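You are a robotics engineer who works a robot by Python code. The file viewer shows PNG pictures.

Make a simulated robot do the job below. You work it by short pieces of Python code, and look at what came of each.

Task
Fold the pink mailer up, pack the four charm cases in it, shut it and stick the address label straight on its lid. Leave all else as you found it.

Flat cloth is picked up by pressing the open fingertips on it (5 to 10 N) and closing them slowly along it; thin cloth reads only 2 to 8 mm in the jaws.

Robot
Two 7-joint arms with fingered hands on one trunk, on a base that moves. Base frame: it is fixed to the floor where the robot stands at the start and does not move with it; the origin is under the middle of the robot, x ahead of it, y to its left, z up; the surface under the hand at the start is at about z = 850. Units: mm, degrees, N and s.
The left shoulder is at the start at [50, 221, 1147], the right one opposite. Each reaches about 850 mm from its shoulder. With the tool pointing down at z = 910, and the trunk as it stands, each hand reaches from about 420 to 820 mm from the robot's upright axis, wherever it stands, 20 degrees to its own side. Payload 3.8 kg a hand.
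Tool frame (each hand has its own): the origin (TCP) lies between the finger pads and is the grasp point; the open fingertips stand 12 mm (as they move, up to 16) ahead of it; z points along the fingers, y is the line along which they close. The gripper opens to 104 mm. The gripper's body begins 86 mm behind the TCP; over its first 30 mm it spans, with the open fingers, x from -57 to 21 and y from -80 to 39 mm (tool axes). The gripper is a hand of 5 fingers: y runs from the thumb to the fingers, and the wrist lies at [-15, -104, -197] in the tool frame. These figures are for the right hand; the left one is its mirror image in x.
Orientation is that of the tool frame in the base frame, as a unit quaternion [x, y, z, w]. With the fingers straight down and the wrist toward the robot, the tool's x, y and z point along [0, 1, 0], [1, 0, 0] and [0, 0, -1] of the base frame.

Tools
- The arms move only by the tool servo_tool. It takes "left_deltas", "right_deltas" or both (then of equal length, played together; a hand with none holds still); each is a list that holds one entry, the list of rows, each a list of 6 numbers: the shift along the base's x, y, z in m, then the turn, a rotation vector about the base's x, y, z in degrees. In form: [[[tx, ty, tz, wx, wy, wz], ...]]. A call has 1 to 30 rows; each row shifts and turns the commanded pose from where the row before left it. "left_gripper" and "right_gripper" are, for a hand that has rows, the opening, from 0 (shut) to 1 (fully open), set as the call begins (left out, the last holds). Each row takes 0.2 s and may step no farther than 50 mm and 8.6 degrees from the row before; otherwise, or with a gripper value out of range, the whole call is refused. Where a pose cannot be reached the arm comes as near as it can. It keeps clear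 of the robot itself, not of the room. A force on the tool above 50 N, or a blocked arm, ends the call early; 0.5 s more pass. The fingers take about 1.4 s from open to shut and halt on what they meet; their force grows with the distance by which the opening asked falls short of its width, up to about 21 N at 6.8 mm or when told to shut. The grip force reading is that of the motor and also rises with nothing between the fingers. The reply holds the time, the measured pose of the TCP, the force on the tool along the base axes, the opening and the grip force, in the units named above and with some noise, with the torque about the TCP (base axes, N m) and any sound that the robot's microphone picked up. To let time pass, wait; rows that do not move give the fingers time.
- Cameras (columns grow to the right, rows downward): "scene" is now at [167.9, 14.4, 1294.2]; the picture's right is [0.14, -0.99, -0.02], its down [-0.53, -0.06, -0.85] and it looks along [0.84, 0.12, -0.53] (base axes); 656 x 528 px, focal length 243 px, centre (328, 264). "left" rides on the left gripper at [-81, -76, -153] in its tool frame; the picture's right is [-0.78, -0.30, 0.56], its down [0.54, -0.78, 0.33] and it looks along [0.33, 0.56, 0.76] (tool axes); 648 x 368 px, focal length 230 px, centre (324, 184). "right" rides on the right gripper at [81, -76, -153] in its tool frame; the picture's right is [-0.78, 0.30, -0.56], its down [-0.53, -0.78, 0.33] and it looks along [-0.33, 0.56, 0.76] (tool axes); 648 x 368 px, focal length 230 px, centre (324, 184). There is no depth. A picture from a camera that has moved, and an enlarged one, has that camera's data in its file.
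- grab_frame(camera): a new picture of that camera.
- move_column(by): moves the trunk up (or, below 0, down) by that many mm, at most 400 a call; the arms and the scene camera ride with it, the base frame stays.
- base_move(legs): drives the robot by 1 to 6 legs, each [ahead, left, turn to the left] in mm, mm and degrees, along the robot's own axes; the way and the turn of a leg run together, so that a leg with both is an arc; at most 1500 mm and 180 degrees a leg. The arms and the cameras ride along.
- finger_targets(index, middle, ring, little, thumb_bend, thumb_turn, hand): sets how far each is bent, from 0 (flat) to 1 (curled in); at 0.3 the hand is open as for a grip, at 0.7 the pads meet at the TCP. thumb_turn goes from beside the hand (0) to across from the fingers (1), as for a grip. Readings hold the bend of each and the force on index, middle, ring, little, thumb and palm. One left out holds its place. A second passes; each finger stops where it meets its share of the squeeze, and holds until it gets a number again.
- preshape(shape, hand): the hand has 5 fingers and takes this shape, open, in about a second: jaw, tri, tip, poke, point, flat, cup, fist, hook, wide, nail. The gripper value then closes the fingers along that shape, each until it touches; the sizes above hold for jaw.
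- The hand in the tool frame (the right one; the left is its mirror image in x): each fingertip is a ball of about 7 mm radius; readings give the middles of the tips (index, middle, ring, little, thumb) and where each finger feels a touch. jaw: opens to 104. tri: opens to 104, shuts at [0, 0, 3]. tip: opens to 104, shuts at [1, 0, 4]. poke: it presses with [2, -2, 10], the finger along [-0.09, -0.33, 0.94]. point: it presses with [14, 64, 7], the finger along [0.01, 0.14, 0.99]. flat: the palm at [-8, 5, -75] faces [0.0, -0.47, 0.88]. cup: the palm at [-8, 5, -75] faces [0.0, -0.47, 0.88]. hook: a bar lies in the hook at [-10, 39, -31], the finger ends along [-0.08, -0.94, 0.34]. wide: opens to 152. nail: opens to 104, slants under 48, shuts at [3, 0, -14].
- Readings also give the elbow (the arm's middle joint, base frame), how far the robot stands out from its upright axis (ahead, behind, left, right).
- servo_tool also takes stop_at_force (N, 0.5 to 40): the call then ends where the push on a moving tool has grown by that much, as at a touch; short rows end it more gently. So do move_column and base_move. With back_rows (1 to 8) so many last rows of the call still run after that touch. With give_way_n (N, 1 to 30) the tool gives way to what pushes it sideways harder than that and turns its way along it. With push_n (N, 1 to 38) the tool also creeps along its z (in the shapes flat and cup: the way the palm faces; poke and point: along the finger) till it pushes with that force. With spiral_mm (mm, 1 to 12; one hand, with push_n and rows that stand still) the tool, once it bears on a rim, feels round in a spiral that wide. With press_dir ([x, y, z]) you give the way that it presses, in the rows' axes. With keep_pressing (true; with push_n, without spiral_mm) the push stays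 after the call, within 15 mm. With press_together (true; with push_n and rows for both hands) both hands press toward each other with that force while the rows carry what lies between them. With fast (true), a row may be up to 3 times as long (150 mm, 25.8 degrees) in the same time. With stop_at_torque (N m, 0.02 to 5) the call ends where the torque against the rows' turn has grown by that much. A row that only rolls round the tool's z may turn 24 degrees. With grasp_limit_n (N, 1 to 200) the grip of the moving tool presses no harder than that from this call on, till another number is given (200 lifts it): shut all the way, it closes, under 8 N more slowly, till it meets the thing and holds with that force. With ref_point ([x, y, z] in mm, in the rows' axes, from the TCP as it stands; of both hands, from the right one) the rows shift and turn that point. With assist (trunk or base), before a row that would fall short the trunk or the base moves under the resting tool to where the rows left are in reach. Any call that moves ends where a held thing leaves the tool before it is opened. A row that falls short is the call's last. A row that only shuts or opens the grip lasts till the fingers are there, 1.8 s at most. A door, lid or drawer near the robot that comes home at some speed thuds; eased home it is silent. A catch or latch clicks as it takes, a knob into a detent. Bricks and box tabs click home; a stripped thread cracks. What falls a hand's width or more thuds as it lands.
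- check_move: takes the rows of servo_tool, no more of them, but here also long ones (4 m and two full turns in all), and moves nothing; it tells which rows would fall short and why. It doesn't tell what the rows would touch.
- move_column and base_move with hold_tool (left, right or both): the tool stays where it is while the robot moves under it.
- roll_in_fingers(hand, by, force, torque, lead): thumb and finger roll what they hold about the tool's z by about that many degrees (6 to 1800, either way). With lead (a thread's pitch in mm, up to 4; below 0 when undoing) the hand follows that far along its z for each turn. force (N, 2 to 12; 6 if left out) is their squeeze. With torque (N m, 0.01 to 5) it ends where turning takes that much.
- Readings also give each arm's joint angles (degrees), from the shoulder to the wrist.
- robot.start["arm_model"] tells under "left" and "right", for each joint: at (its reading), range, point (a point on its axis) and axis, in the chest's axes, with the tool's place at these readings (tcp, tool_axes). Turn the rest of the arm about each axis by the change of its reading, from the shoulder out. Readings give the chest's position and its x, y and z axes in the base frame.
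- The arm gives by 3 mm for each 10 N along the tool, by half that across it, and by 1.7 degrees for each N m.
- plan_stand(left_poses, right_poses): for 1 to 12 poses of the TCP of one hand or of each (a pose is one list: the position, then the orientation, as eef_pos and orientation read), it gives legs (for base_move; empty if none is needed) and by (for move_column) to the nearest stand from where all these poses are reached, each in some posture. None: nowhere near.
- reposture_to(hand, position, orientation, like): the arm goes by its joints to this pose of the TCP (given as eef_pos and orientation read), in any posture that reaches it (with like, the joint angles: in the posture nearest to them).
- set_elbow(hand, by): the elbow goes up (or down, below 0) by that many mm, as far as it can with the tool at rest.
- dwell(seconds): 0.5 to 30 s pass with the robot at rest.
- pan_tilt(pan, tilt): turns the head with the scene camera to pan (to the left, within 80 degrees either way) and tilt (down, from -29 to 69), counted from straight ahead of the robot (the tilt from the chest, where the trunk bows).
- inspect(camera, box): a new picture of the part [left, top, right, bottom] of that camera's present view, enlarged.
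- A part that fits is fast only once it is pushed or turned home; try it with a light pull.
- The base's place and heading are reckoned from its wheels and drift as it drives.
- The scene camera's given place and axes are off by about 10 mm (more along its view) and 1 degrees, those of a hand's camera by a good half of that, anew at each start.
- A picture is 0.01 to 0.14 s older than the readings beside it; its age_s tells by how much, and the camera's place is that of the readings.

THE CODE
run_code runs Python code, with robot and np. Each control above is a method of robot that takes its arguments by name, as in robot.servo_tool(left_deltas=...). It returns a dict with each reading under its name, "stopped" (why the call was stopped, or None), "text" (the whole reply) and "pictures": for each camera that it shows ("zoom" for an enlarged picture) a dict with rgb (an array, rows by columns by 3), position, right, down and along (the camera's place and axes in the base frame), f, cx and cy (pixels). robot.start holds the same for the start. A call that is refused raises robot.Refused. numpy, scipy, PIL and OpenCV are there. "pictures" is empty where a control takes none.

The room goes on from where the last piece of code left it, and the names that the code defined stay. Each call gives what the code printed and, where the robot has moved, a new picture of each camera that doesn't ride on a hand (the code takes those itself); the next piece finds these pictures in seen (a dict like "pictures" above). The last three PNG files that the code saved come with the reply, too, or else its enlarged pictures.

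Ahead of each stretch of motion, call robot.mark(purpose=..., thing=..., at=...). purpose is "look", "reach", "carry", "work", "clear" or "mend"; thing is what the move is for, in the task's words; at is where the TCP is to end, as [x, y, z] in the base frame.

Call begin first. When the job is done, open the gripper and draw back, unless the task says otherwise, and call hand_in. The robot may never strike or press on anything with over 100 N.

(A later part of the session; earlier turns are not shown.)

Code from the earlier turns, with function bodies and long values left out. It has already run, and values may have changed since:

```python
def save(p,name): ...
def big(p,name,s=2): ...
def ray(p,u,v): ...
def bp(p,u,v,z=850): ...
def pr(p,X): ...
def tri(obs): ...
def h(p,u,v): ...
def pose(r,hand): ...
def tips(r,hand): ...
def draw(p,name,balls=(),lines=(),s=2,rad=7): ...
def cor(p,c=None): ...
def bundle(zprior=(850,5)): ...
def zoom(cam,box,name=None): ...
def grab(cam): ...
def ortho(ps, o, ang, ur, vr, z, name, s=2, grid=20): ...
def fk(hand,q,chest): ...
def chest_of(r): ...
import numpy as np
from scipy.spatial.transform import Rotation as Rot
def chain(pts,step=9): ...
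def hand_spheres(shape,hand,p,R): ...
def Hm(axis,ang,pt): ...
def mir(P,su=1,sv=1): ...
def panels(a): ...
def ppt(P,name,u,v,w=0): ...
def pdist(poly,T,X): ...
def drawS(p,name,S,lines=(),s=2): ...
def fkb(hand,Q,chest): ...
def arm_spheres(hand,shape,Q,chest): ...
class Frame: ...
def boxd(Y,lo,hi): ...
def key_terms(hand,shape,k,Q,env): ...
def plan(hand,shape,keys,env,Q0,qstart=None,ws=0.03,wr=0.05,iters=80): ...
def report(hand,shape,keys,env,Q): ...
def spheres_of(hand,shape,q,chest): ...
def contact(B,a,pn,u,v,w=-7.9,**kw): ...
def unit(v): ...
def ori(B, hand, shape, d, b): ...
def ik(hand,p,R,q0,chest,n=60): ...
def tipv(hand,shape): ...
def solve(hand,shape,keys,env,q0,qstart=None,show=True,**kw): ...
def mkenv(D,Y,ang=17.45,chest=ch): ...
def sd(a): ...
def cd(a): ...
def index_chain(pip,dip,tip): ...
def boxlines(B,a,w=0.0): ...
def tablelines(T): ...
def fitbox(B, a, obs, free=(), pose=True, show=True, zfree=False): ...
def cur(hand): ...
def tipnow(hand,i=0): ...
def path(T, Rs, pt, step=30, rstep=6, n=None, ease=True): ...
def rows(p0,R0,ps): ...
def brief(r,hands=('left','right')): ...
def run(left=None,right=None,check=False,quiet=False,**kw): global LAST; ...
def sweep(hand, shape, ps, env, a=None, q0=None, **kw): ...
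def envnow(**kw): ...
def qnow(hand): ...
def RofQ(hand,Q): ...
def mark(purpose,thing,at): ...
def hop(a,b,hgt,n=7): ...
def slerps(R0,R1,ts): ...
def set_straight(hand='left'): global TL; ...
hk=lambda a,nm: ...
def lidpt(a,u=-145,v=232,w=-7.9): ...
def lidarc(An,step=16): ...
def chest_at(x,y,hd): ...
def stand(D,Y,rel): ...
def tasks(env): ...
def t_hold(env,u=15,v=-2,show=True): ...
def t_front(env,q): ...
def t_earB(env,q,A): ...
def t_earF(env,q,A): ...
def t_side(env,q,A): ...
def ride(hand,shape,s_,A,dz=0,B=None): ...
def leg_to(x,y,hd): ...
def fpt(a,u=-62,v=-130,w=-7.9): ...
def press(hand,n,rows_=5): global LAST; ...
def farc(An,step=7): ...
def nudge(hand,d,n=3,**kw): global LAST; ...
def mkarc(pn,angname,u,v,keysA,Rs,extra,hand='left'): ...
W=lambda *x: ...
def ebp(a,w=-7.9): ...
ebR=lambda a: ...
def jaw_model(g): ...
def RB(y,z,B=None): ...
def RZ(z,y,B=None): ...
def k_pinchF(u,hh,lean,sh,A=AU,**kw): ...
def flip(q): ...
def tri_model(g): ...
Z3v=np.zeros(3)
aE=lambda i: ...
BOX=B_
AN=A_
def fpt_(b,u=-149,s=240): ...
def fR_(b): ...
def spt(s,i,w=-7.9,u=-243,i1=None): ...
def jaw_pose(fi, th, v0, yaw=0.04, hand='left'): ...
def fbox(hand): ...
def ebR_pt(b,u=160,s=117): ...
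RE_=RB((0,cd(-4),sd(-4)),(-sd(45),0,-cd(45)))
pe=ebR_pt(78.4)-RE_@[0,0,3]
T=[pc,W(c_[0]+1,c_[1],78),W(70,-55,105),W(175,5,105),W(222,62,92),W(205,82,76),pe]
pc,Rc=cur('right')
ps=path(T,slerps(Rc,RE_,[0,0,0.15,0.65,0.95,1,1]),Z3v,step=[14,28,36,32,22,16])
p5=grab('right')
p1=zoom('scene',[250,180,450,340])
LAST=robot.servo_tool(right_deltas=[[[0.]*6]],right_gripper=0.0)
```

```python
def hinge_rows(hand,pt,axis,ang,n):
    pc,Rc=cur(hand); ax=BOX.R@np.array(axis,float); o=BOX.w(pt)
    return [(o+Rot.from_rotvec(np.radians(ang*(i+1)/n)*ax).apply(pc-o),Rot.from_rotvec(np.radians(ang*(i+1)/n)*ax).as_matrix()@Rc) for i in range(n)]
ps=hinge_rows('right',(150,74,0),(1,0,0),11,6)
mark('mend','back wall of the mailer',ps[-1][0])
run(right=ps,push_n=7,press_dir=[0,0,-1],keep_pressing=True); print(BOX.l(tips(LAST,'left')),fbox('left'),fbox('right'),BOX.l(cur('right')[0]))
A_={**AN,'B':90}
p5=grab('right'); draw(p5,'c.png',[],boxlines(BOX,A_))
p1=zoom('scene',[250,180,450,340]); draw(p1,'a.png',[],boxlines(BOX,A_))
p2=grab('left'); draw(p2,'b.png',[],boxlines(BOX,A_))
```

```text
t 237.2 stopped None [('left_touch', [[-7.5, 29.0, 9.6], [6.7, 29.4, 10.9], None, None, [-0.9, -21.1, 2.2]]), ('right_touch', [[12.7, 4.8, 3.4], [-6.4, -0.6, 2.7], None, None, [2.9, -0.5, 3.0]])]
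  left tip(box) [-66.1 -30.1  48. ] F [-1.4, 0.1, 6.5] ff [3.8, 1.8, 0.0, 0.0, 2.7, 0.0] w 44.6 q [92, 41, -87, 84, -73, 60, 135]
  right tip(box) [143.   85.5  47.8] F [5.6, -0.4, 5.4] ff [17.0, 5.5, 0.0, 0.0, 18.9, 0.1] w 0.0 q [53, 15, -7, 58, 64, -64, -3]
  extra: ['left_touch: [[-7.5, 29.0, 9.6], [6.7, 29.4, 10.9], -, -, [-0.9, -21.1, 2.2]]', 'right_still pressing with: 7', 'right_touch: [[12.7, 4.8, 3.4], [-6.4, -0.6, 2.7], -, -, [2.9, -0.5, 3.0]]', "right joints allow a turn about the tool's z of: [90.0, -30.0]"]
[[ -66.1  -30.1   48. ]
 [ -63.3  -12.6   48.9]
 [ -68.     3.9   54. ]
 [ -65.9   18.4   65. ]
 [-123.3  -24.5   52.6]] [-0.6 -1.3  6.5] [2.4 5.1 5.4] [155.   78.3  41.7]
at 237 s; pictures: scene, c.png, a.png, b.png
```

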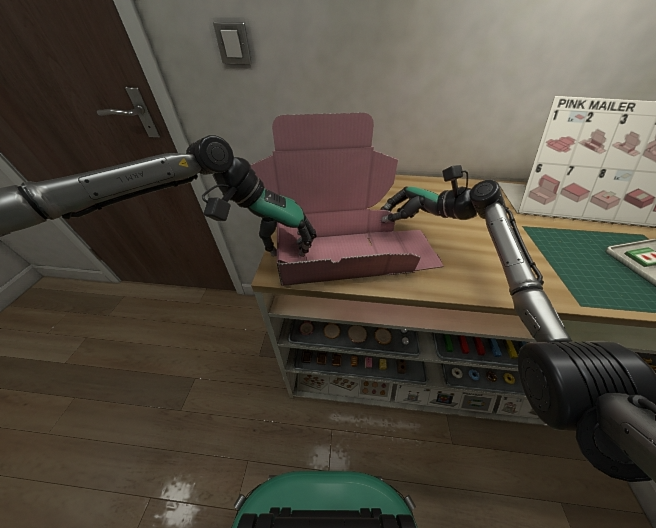

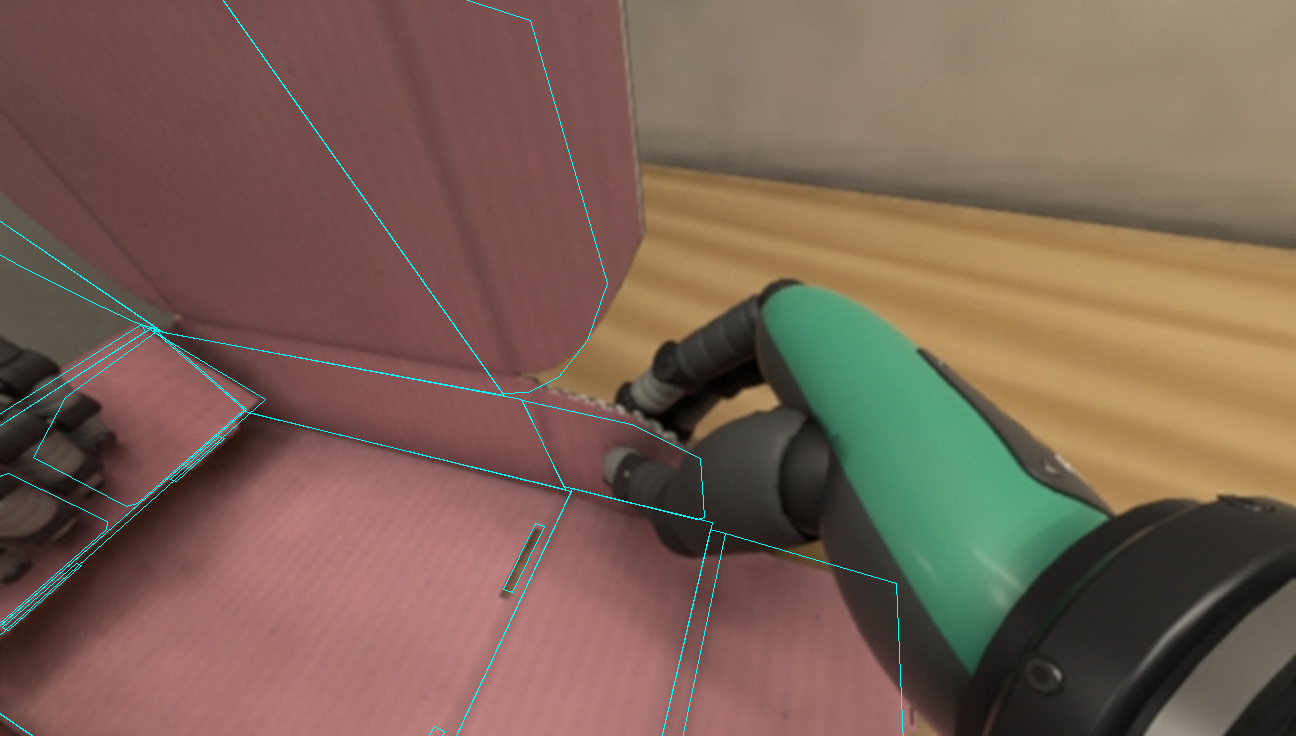

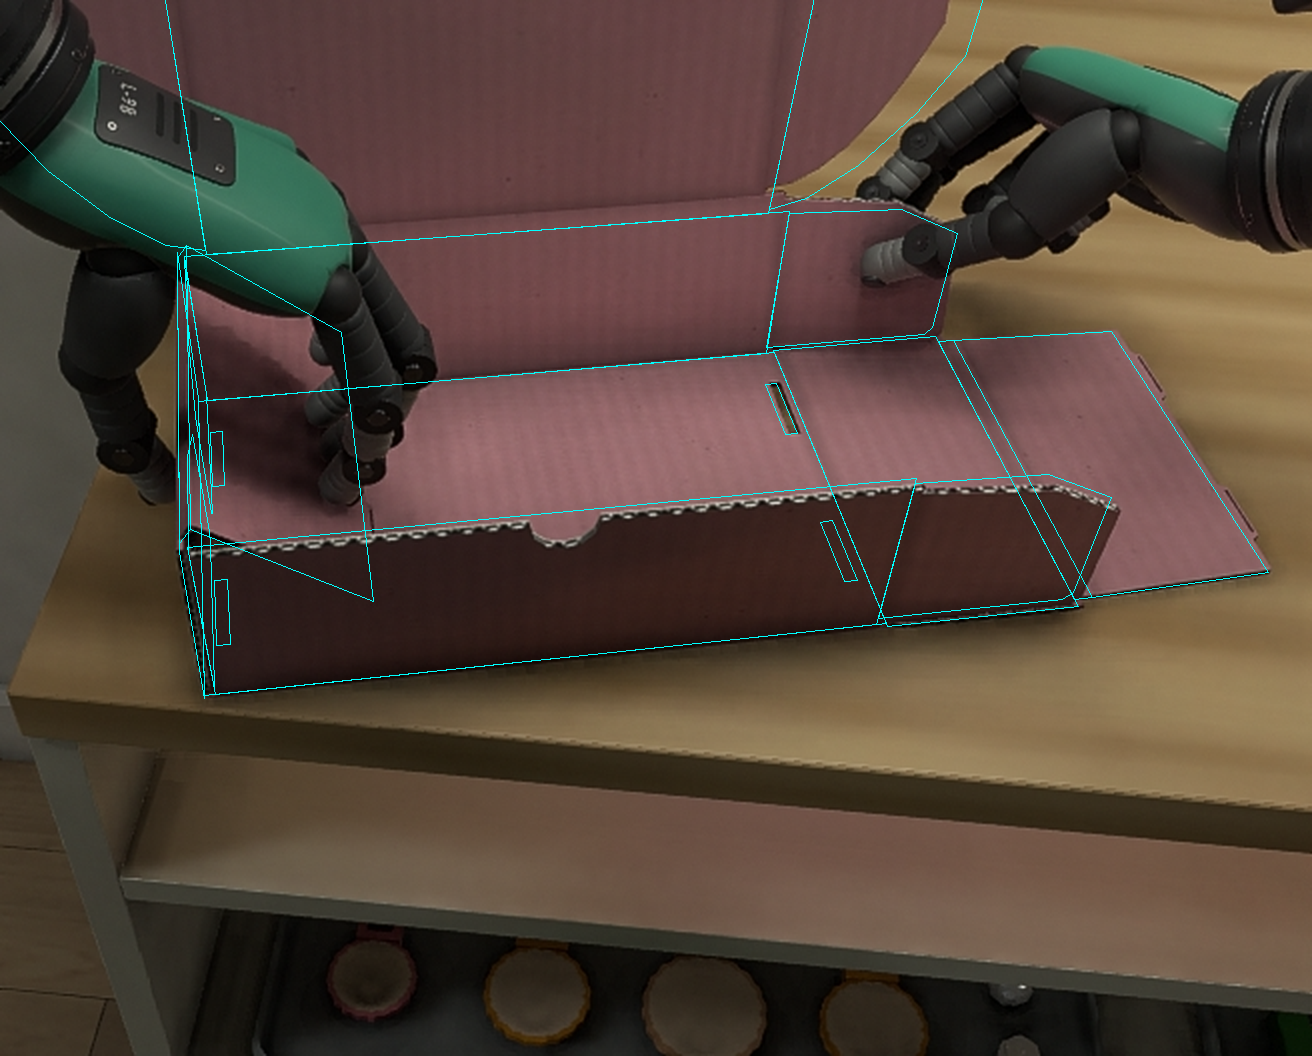

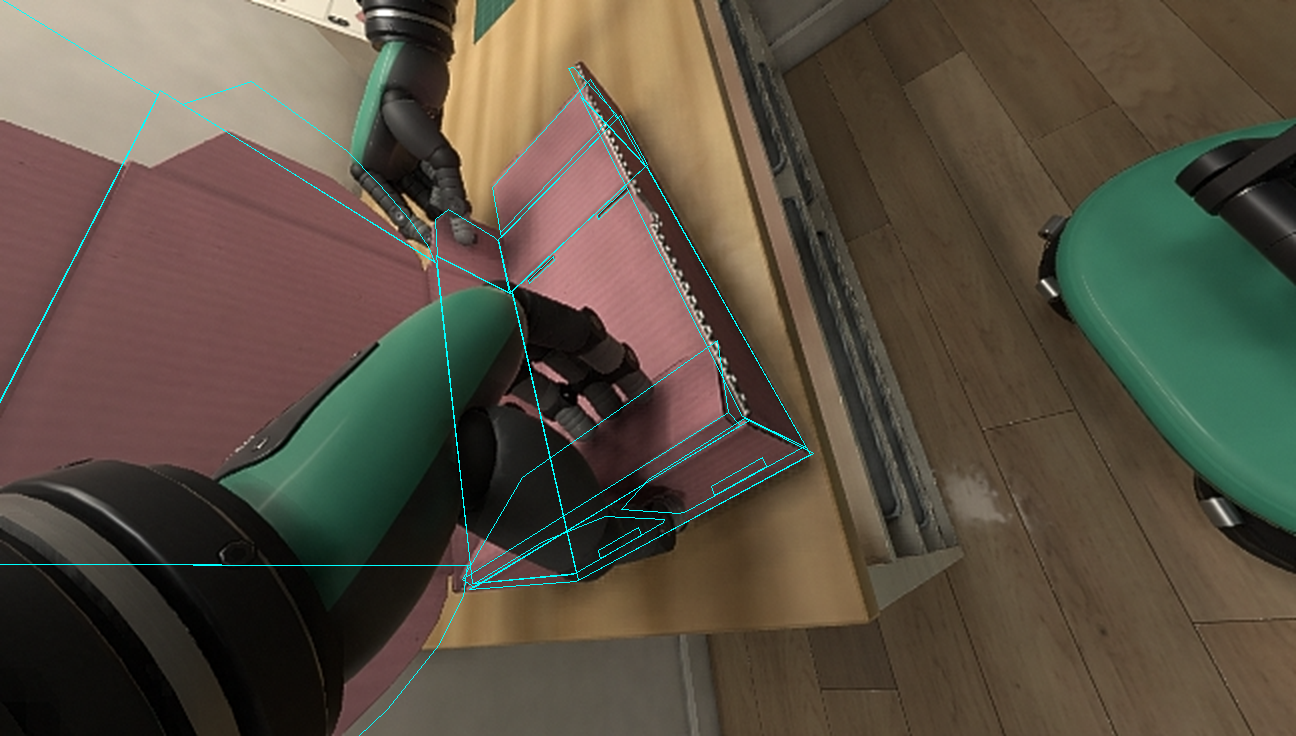

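```python
p1=zoom('scene',[262,250,302,282]); draw(p1,'a.png',[],boxlines(BOX,AN))
p2=zoom('left',[335,175,415,235]); big(p2,'b.png')
p5=zoom('right',[20,130,130,210]); big(p5,'c.png')
```

```text
at 237 s; pictures: a.png, b.png, c.png
```

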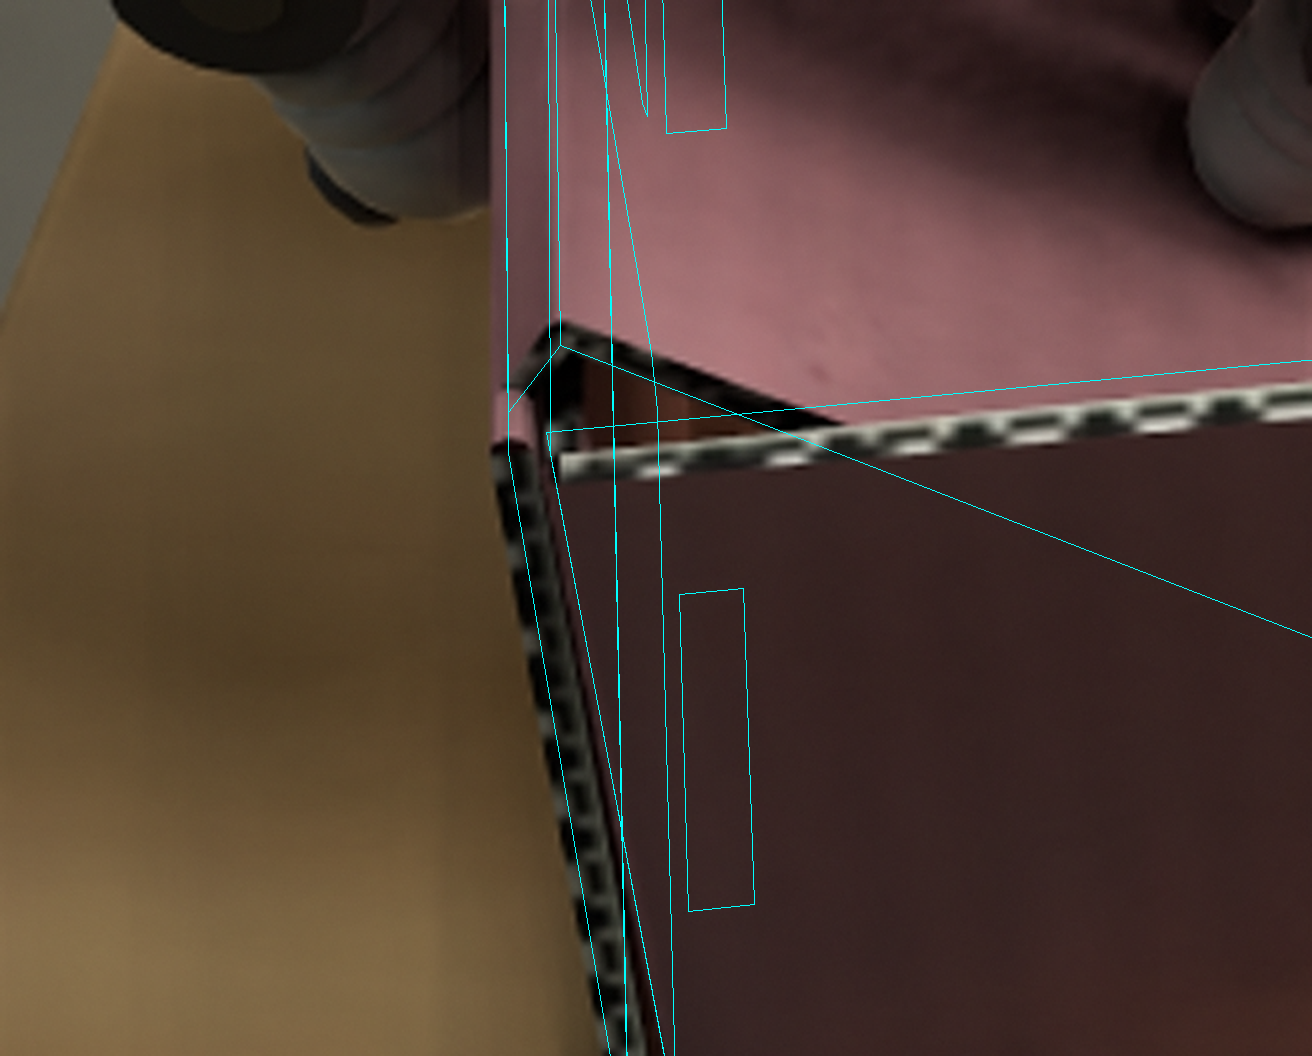

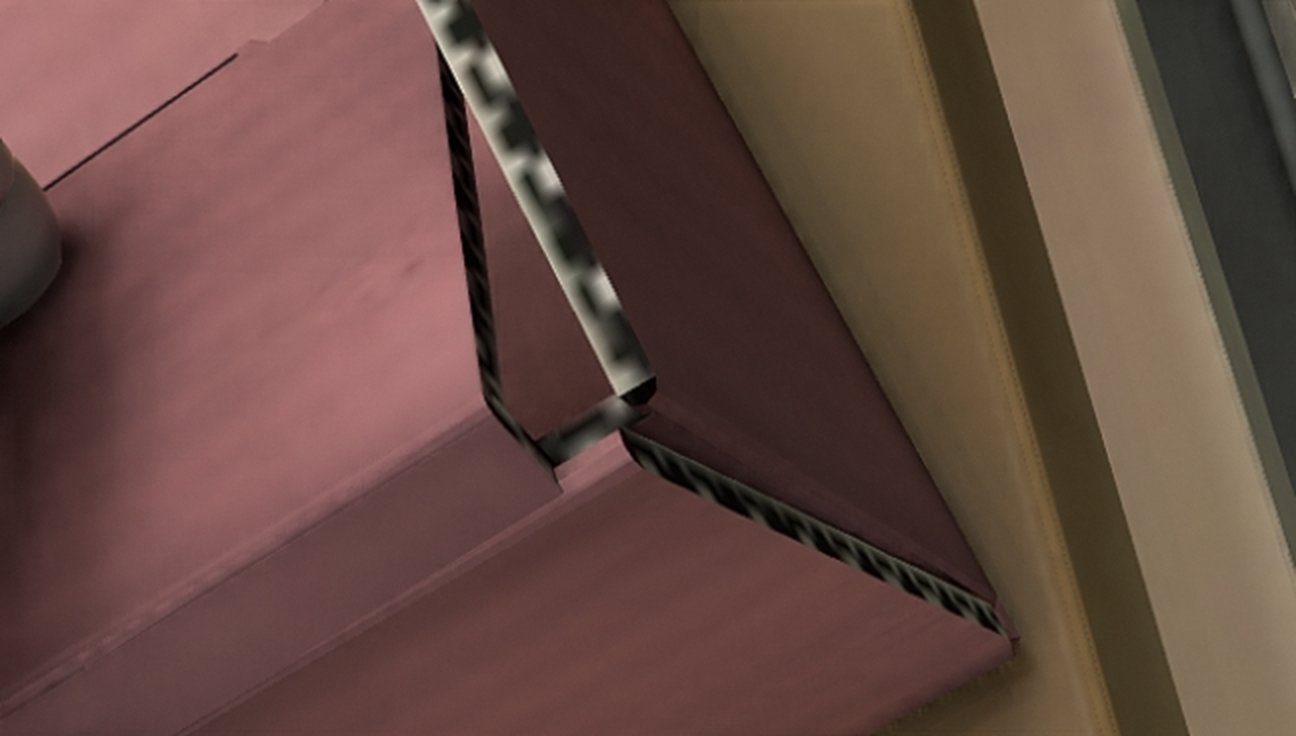

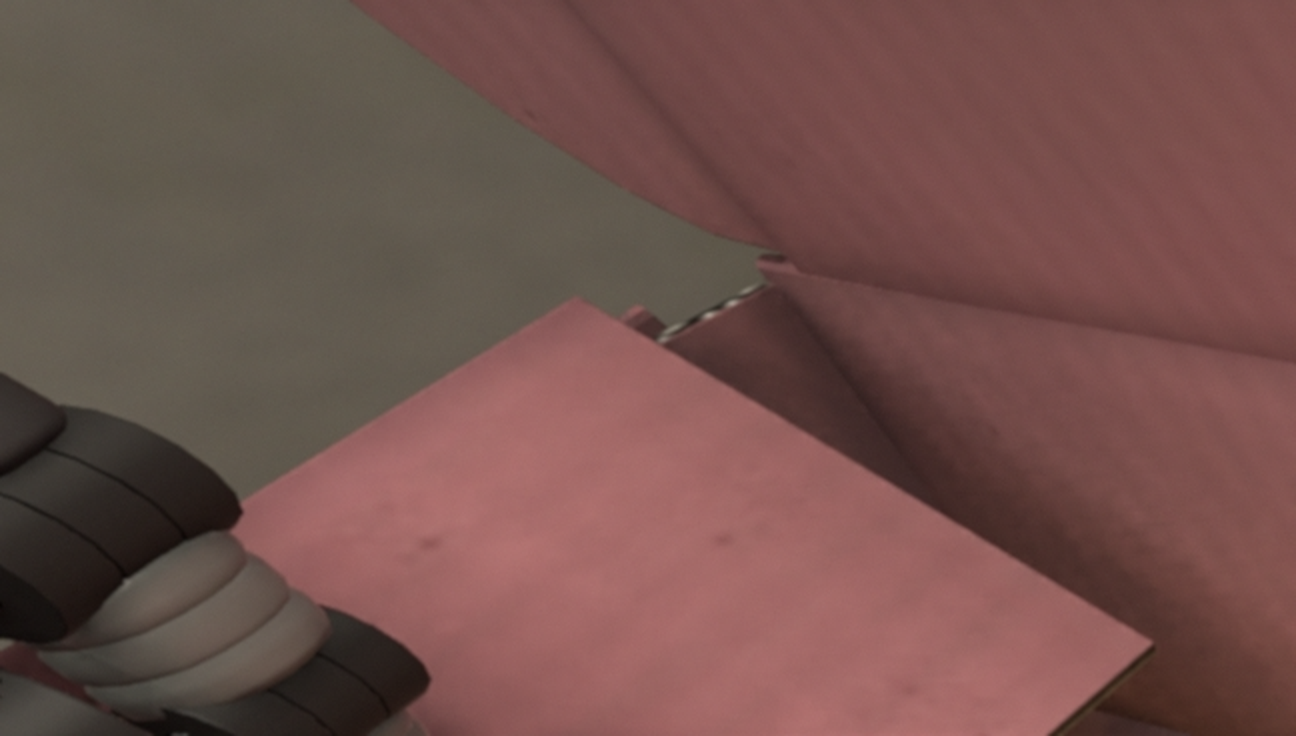

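```python
mark('mend','left inner wall of the mailer',cur('left')[0]+BOX.R@[2,0,6])
nudge('left',(2,0,6),2); print(BOX.l(tips(LAST,'left')),fbox('left'),fbox('right'),BOX.l(cur('right')[0]),LAST['right_finger forces'])
A_={**AN,'B':90}
p5=grab('right'); draw(p5,'c.png',[],boxlines(BOX,A_))
p2=zoom('left',[335,175,415,235]); big(p2,'b.png')
```

```text
t 238.1 stopped None [('left_touch', [[-7.2, 26.6, 10.2], [7.2, 27.8, 11.8], None, None, [-1.4, -22.2, 3.0]]), ('right_touch', [[10.2, 4.9, 3.7], [-8.8, 0.4, 1.8], None, None, [0.8, -0.5, 3.1]])]
  left tip(box) [-66.6 -29.2  50.6] F [-2.2, 2.0, 1.9] ff [1.8, 0.9, 0.0, 0.0, 5.6, 0.0] w 43.2 q [92, 40, -87, 84, -73, 60, 136]
  extra: ['left_touch: [[-7.2, 26.6, 10.2], [7.2, 27.8, 11.8], -, -, [-1.4, -22.2, 3.0]]', 'right_still pressing with: 7', 'right_touch: [[10.2, 4.9, 3.7], [-8.8, 0.4, 1.8], -, -, [0.8, -0.5, 3.1]]', "left joints allow a turn about the tool's z of: [90.0, -20.0]"]
[[ -66.6  -29.2   50.6]
 [ -64.5  -11.2   51.6]
 [ -68.7    3.7   57.3]
 [ -67.1   20.1   68.4]
 [-123.2  -23.3   55.4]] [-2.7 -1.3  1.9] [2.8 2.7 6.8] [155.5  77.7  42. ] [12.6, 7.3, 0.1, 0.0, 19.1, 0.0]
at 238 s; pictures: scene, c.png, b.png
```

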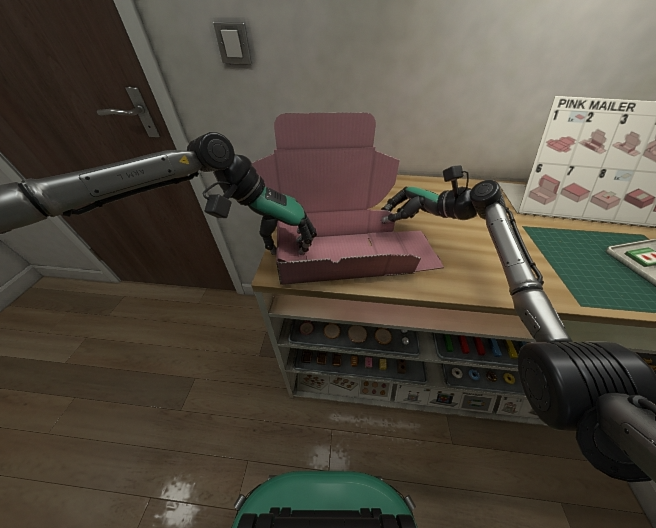

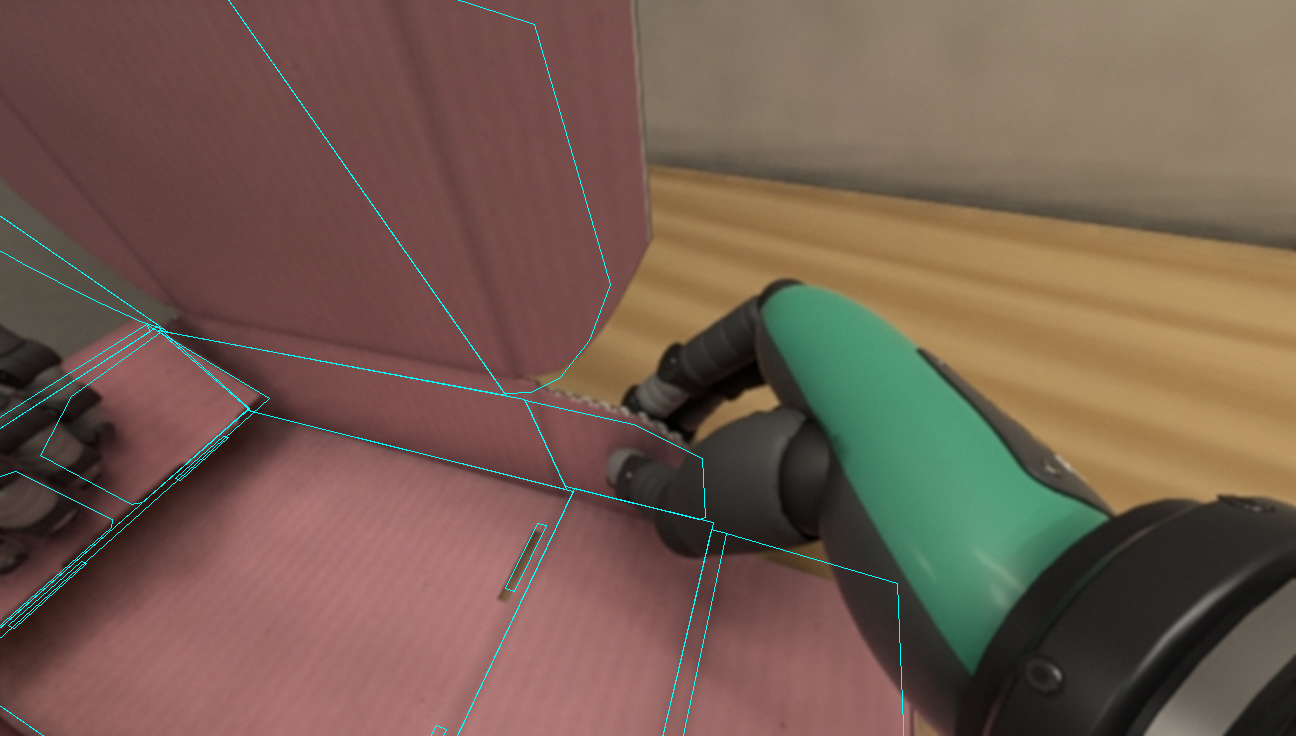

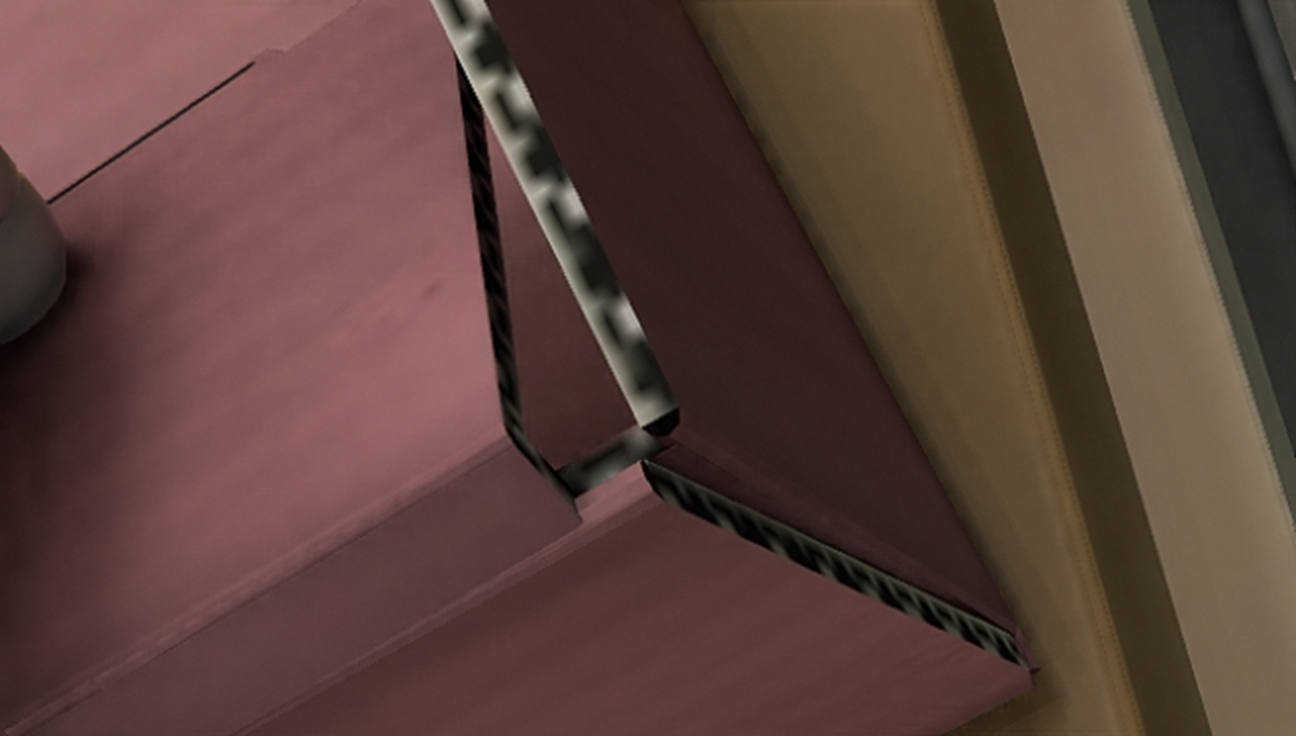

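```python
mark('mend','left inner wall of the mailer',cur('left')[0]+BOX.R@[0,0,7])
nudge('left',(0,0,7),2); print(BOX.l(tips(LAST,'left')),fbox('left'),fbox('right'),BOX.l(cur('right')[0]),LAST['right_finger forces'])
mark('mend','back wall of the mailer',cur('right')[0]+BOX.R@[0,-6,0])
nudge('right',(0,-6,0),4,push_n=12,press_dir=[0,0,-1],keep_pressing=True); print(BOX.l(tips(LAST,'left')),fbox('left'),fbox('right'),BOX.l(cur('right')[0]),LAST['left_finger forces'])
p5=grab('right'); draw(p5,'c.png',[],boxlines(BOX,A_))
p2=zoom('left',[335,175,415,235]); big(p2,'b.png')
p1=zoom('scene',[250,180,450,340]); draw(p1,'a.png',[],boxlines(BOX,A_))
```

```text
t 239.1 stopped None [('left_touch', [[-8.0, 23.3, 9.7], [7.2, 25.3, 11.8], None, None, [-1.3, -20.6, 2.8]]), ('right_touch', [[9.0, 4.0, 4.1], [-7.9, 0.8, 1.4], None, None, [1.8, -0.4, 3.5]])]
  left tip(box) [-70.6 -28.3  59.4] F [-2.9, 3.9, -0.4] ff [4.1, 2.1, 0.1, 0.0, 11.5, 0.1] w 35.3 q [92, 41, -87, 84, -72, 61, 136]
  extra: ['left_touch: [[-8.0, 23.3, 9.7], [7.2, 25.3, 11.8], -, -, [-1.3, -20.6, 2.8]]', 'right_still pressing with: 7', 'right_touch: [[9.0, 4.0, 4.1], [-7.9, 0.8, 1.4], -, -, [1.8, -0.4, 3.5]]', "left joints allow a turn about the tool's z of: [90.0, -20.0]"]
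[[ -70.6  -28.3   59.4]
 [ -69.1  -10.6   58.8]
 [ -71.5    4.2   63.4]
 [ -70.3   19.3   76. ]
 [-118.8  -23.3   62.6]] [-4.7 -1.3 -0.4] [3.2 2.4 5.5] [155.1  78.2  41.5] [14.0, 6.4, 0.1, 0.0, 19.6, 0.0]
t 240.6 stopped None [('left_touch', [[-5.1, 19.6, 8.9], [6.8, 22.8, 11.7], None, None, [-0.3, -20.5, 3.2]]), ('right_touch', [[9.2, 3.5, 3.7], [-9.2, 1.2, 3.3], None, None, [0.1, -0.7, 2.3]])]
  right tip(box) [145.8  79.1  45.4] F [3.4, -1.7, 12.4] ff [12.9, 8.0, 0.1, 0.0, 19.6, 0.0] w 0.4 q [51, 15, -7, 61, 64, -64, -3]
  extra: ['left_touch: [[-5.1, 19.6, 8.9], [6.8, 22.8, 11.7], -, -, [-0.3, -20.5, 3.2]]', 'right_still pressing with: 12', 'right_touch: [[9.2, 3.5, 3.7], [-9.2, 1.2, 3.3], -, -, [0.1, -0.7, 2.3]]', "right joints allow a turn about the tool's z of: [90.0, -30.0]"]
[[ -70.7  -28.5   57.5]
 [ -71.4  -12.2   58.2]
 [ -73.6    4.8   62.2]
 [ -70.6   19.1   74.4]
 [-118.9  -23.5   60.8]] [-3.7 -0.4  0.3] [ 2.8  2.6 12.4] [154.4  71.8  41.4] [0.9, 0.3, 0.1, 0.0, 5.1, 0.0]
at 241 s; pictures: scene, c.png, b.png, a.png
```

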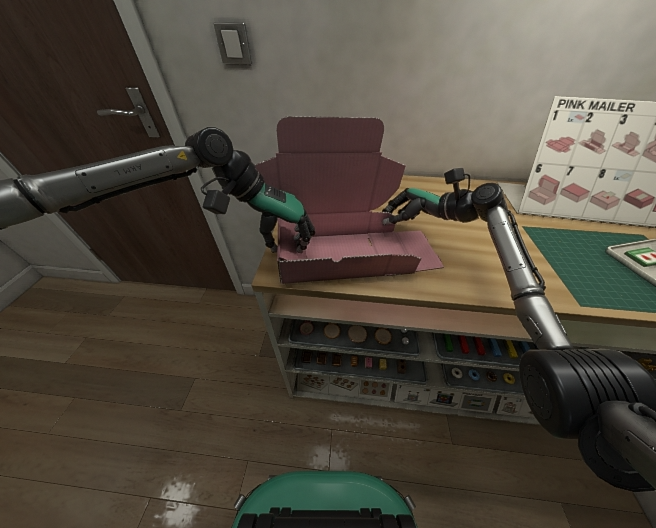

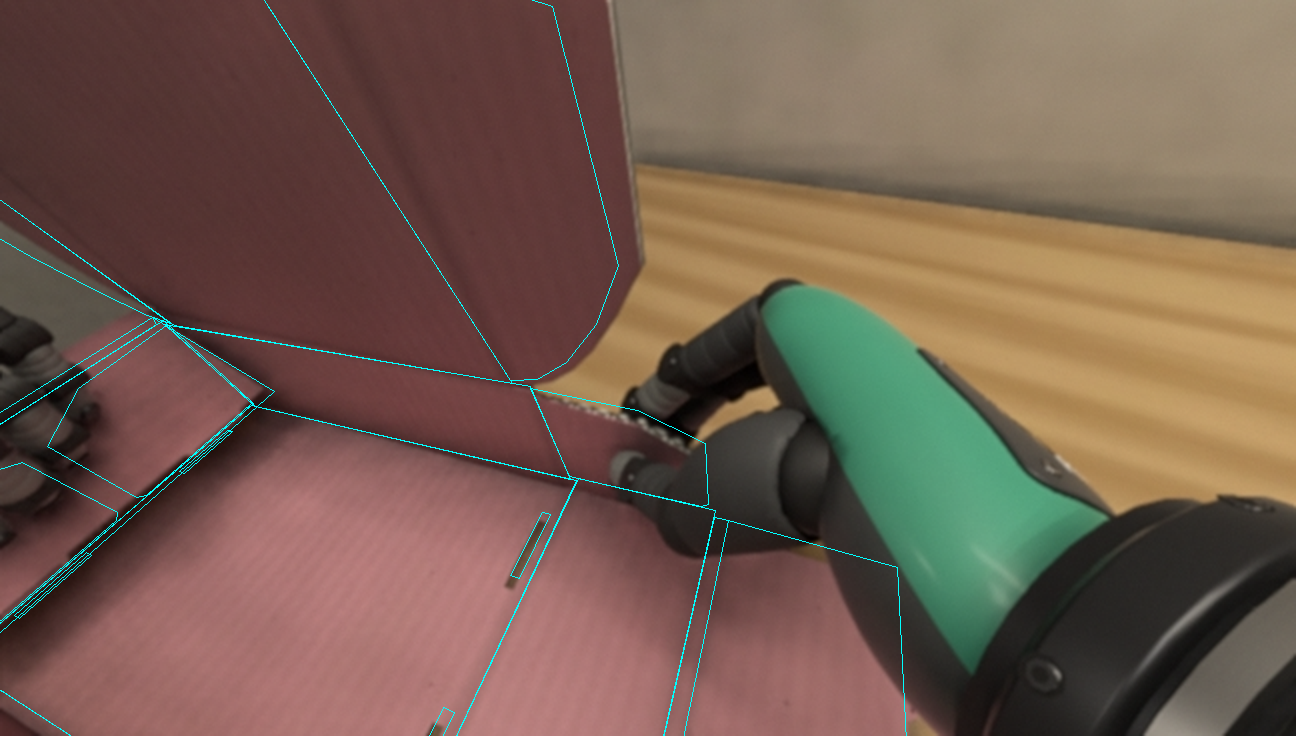

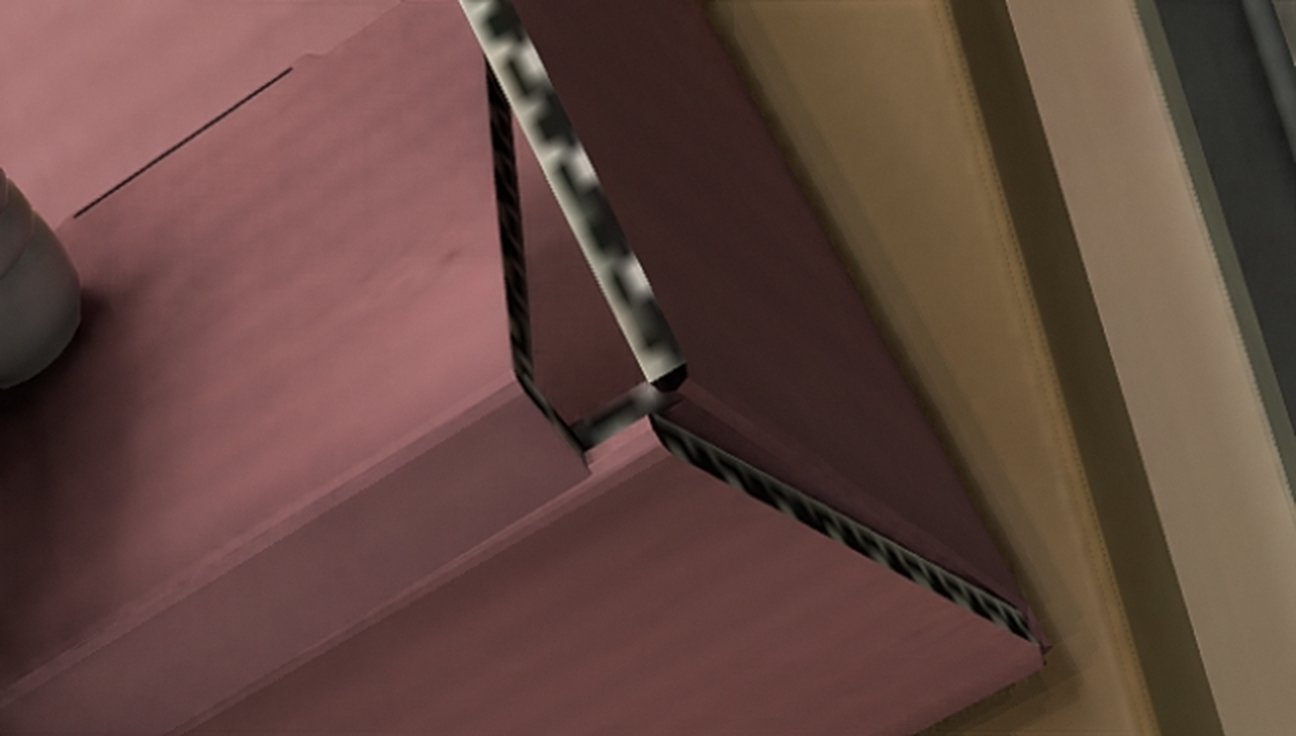

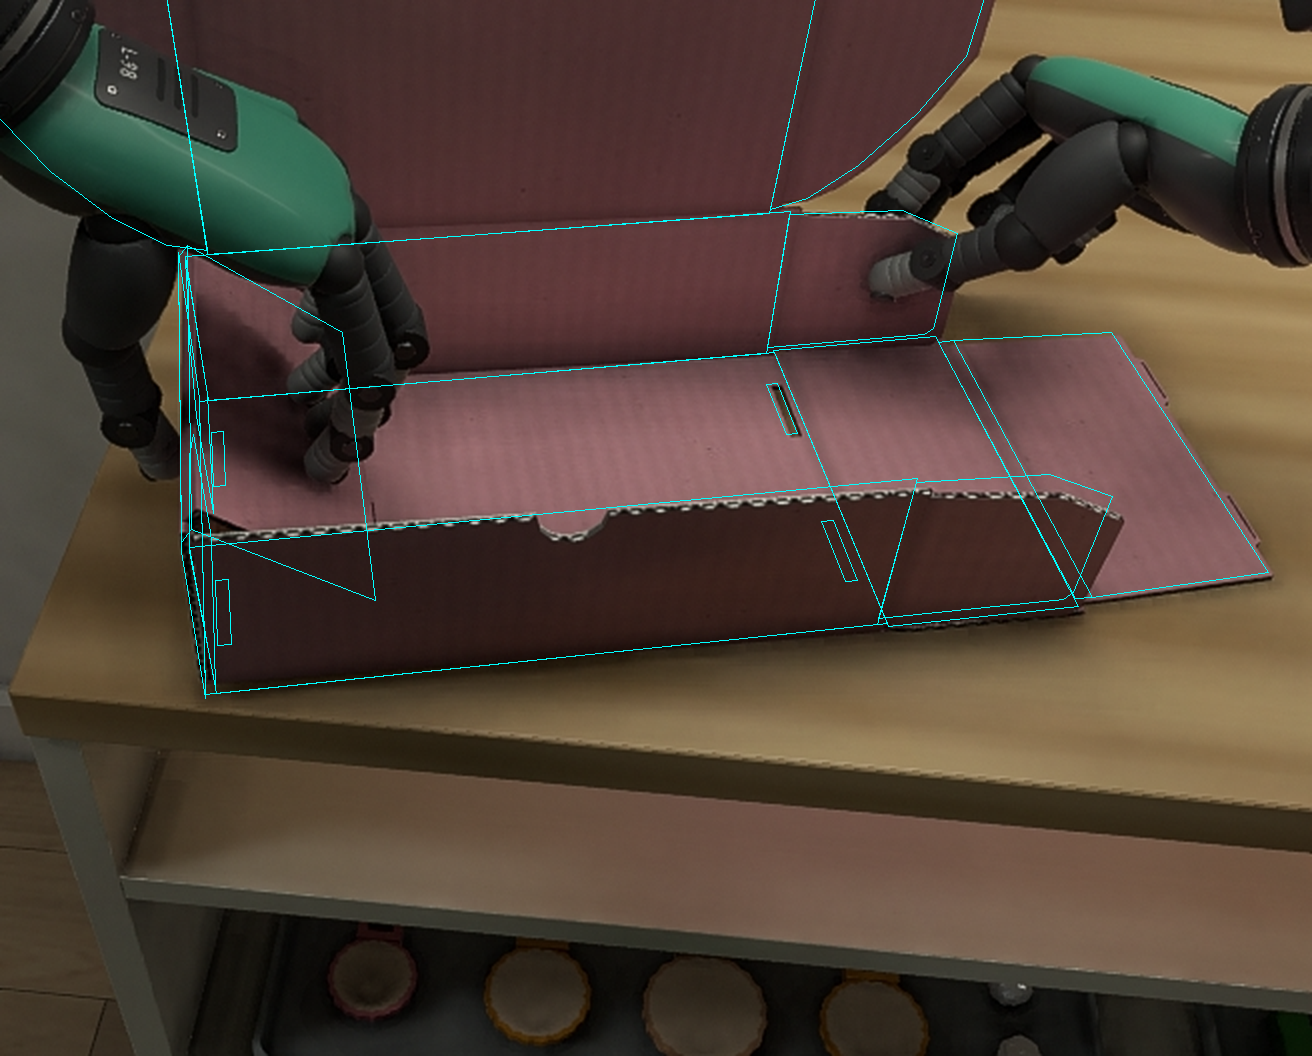

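```python
print(BOX.l(cur('left')[0]),BOX.R.T@cur('left')[1])
RC=RB((cd(9),0,-sd(9)),(-sd(9),0.04,-cd(9)))
pC=W(-96,-24,43)
ps=path([cur('left')[0],pC],[cur('left')[1],RC],Z3v,n=5,ease=False)
mark('work','left inner wall of the mailer',pC)
run(left=ps,stop_at_force=10); print(BOX.l(tips(LAST,'left')),fbox('left'),fbox('right'))
p5=grab('right'); draw(p5,'c.png',[],boxlines(BOX,{**A_,'iL':145,'i1L':52}))
p2=zoom('left',[300,150,440,255]); big(p2,'b.png')
p1=zoom('scene',[255,225,335,289]); big(p1,'a.png')
```

```text
[-94.8 -22.7  61.8] [[-0.  1. -0.]
 [ 1.  0.  0.]
 [ 0. -0. -1.]]
t 242.6 stopped None [('left_touch', [[-5.5, 18.1, 7.6], None, None, None, [-0.1, -17.7, 2.0]]), ('right_touch', [[8.8, 2.7, 3.6], [-9.0, 0.7, 2.9], None, None, [0.2, -0.7, 2.4]])]
  left tip(box) [-77.7 -30.5  42.2] F [-2.1, 4.1, 6.1] ff [1.4, 0.1, 0.0, 0.0, 5.8, 0.1] w 33.5 q [94, 38, -90, 83, -77, 64, 139]
  right tip(box) [145.   78.2  46.6] F [0.9, 0.8, 13.8] ff [12.5, 8.3, 0.0, 0.0, 20.3, 0.1] w 0.2 q [51, 15, -7, 61, 64, -64, -3]
  extra: ['left_touch: [[-5.5, 18.1, 7.6], -, -, -, [-0.1, -17.7, 2.0]]', 'right_still pressing with: 12', 'right_touch: [[8.8, 2.7, 3.6], [-9.0, 0.7, 2.9], -, -, [0.2, -0.7, 2.4]]', "left joints allow a turn about the tool's z of: [80.0, -20.0]"]
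[[ -77.7  -30.5   42.2]
 [ -76.4  -12.9   41.6]
 [ -78.     3.2   46.7]
 [ -73.6   17.5   58.6]
 [-123.7  -24.6   49. ]] [-4.6 -0.5  6.1] [-0.4  1.1 13.8]
at 243 s; pictures: scene, c.png, b.png, a.png
```

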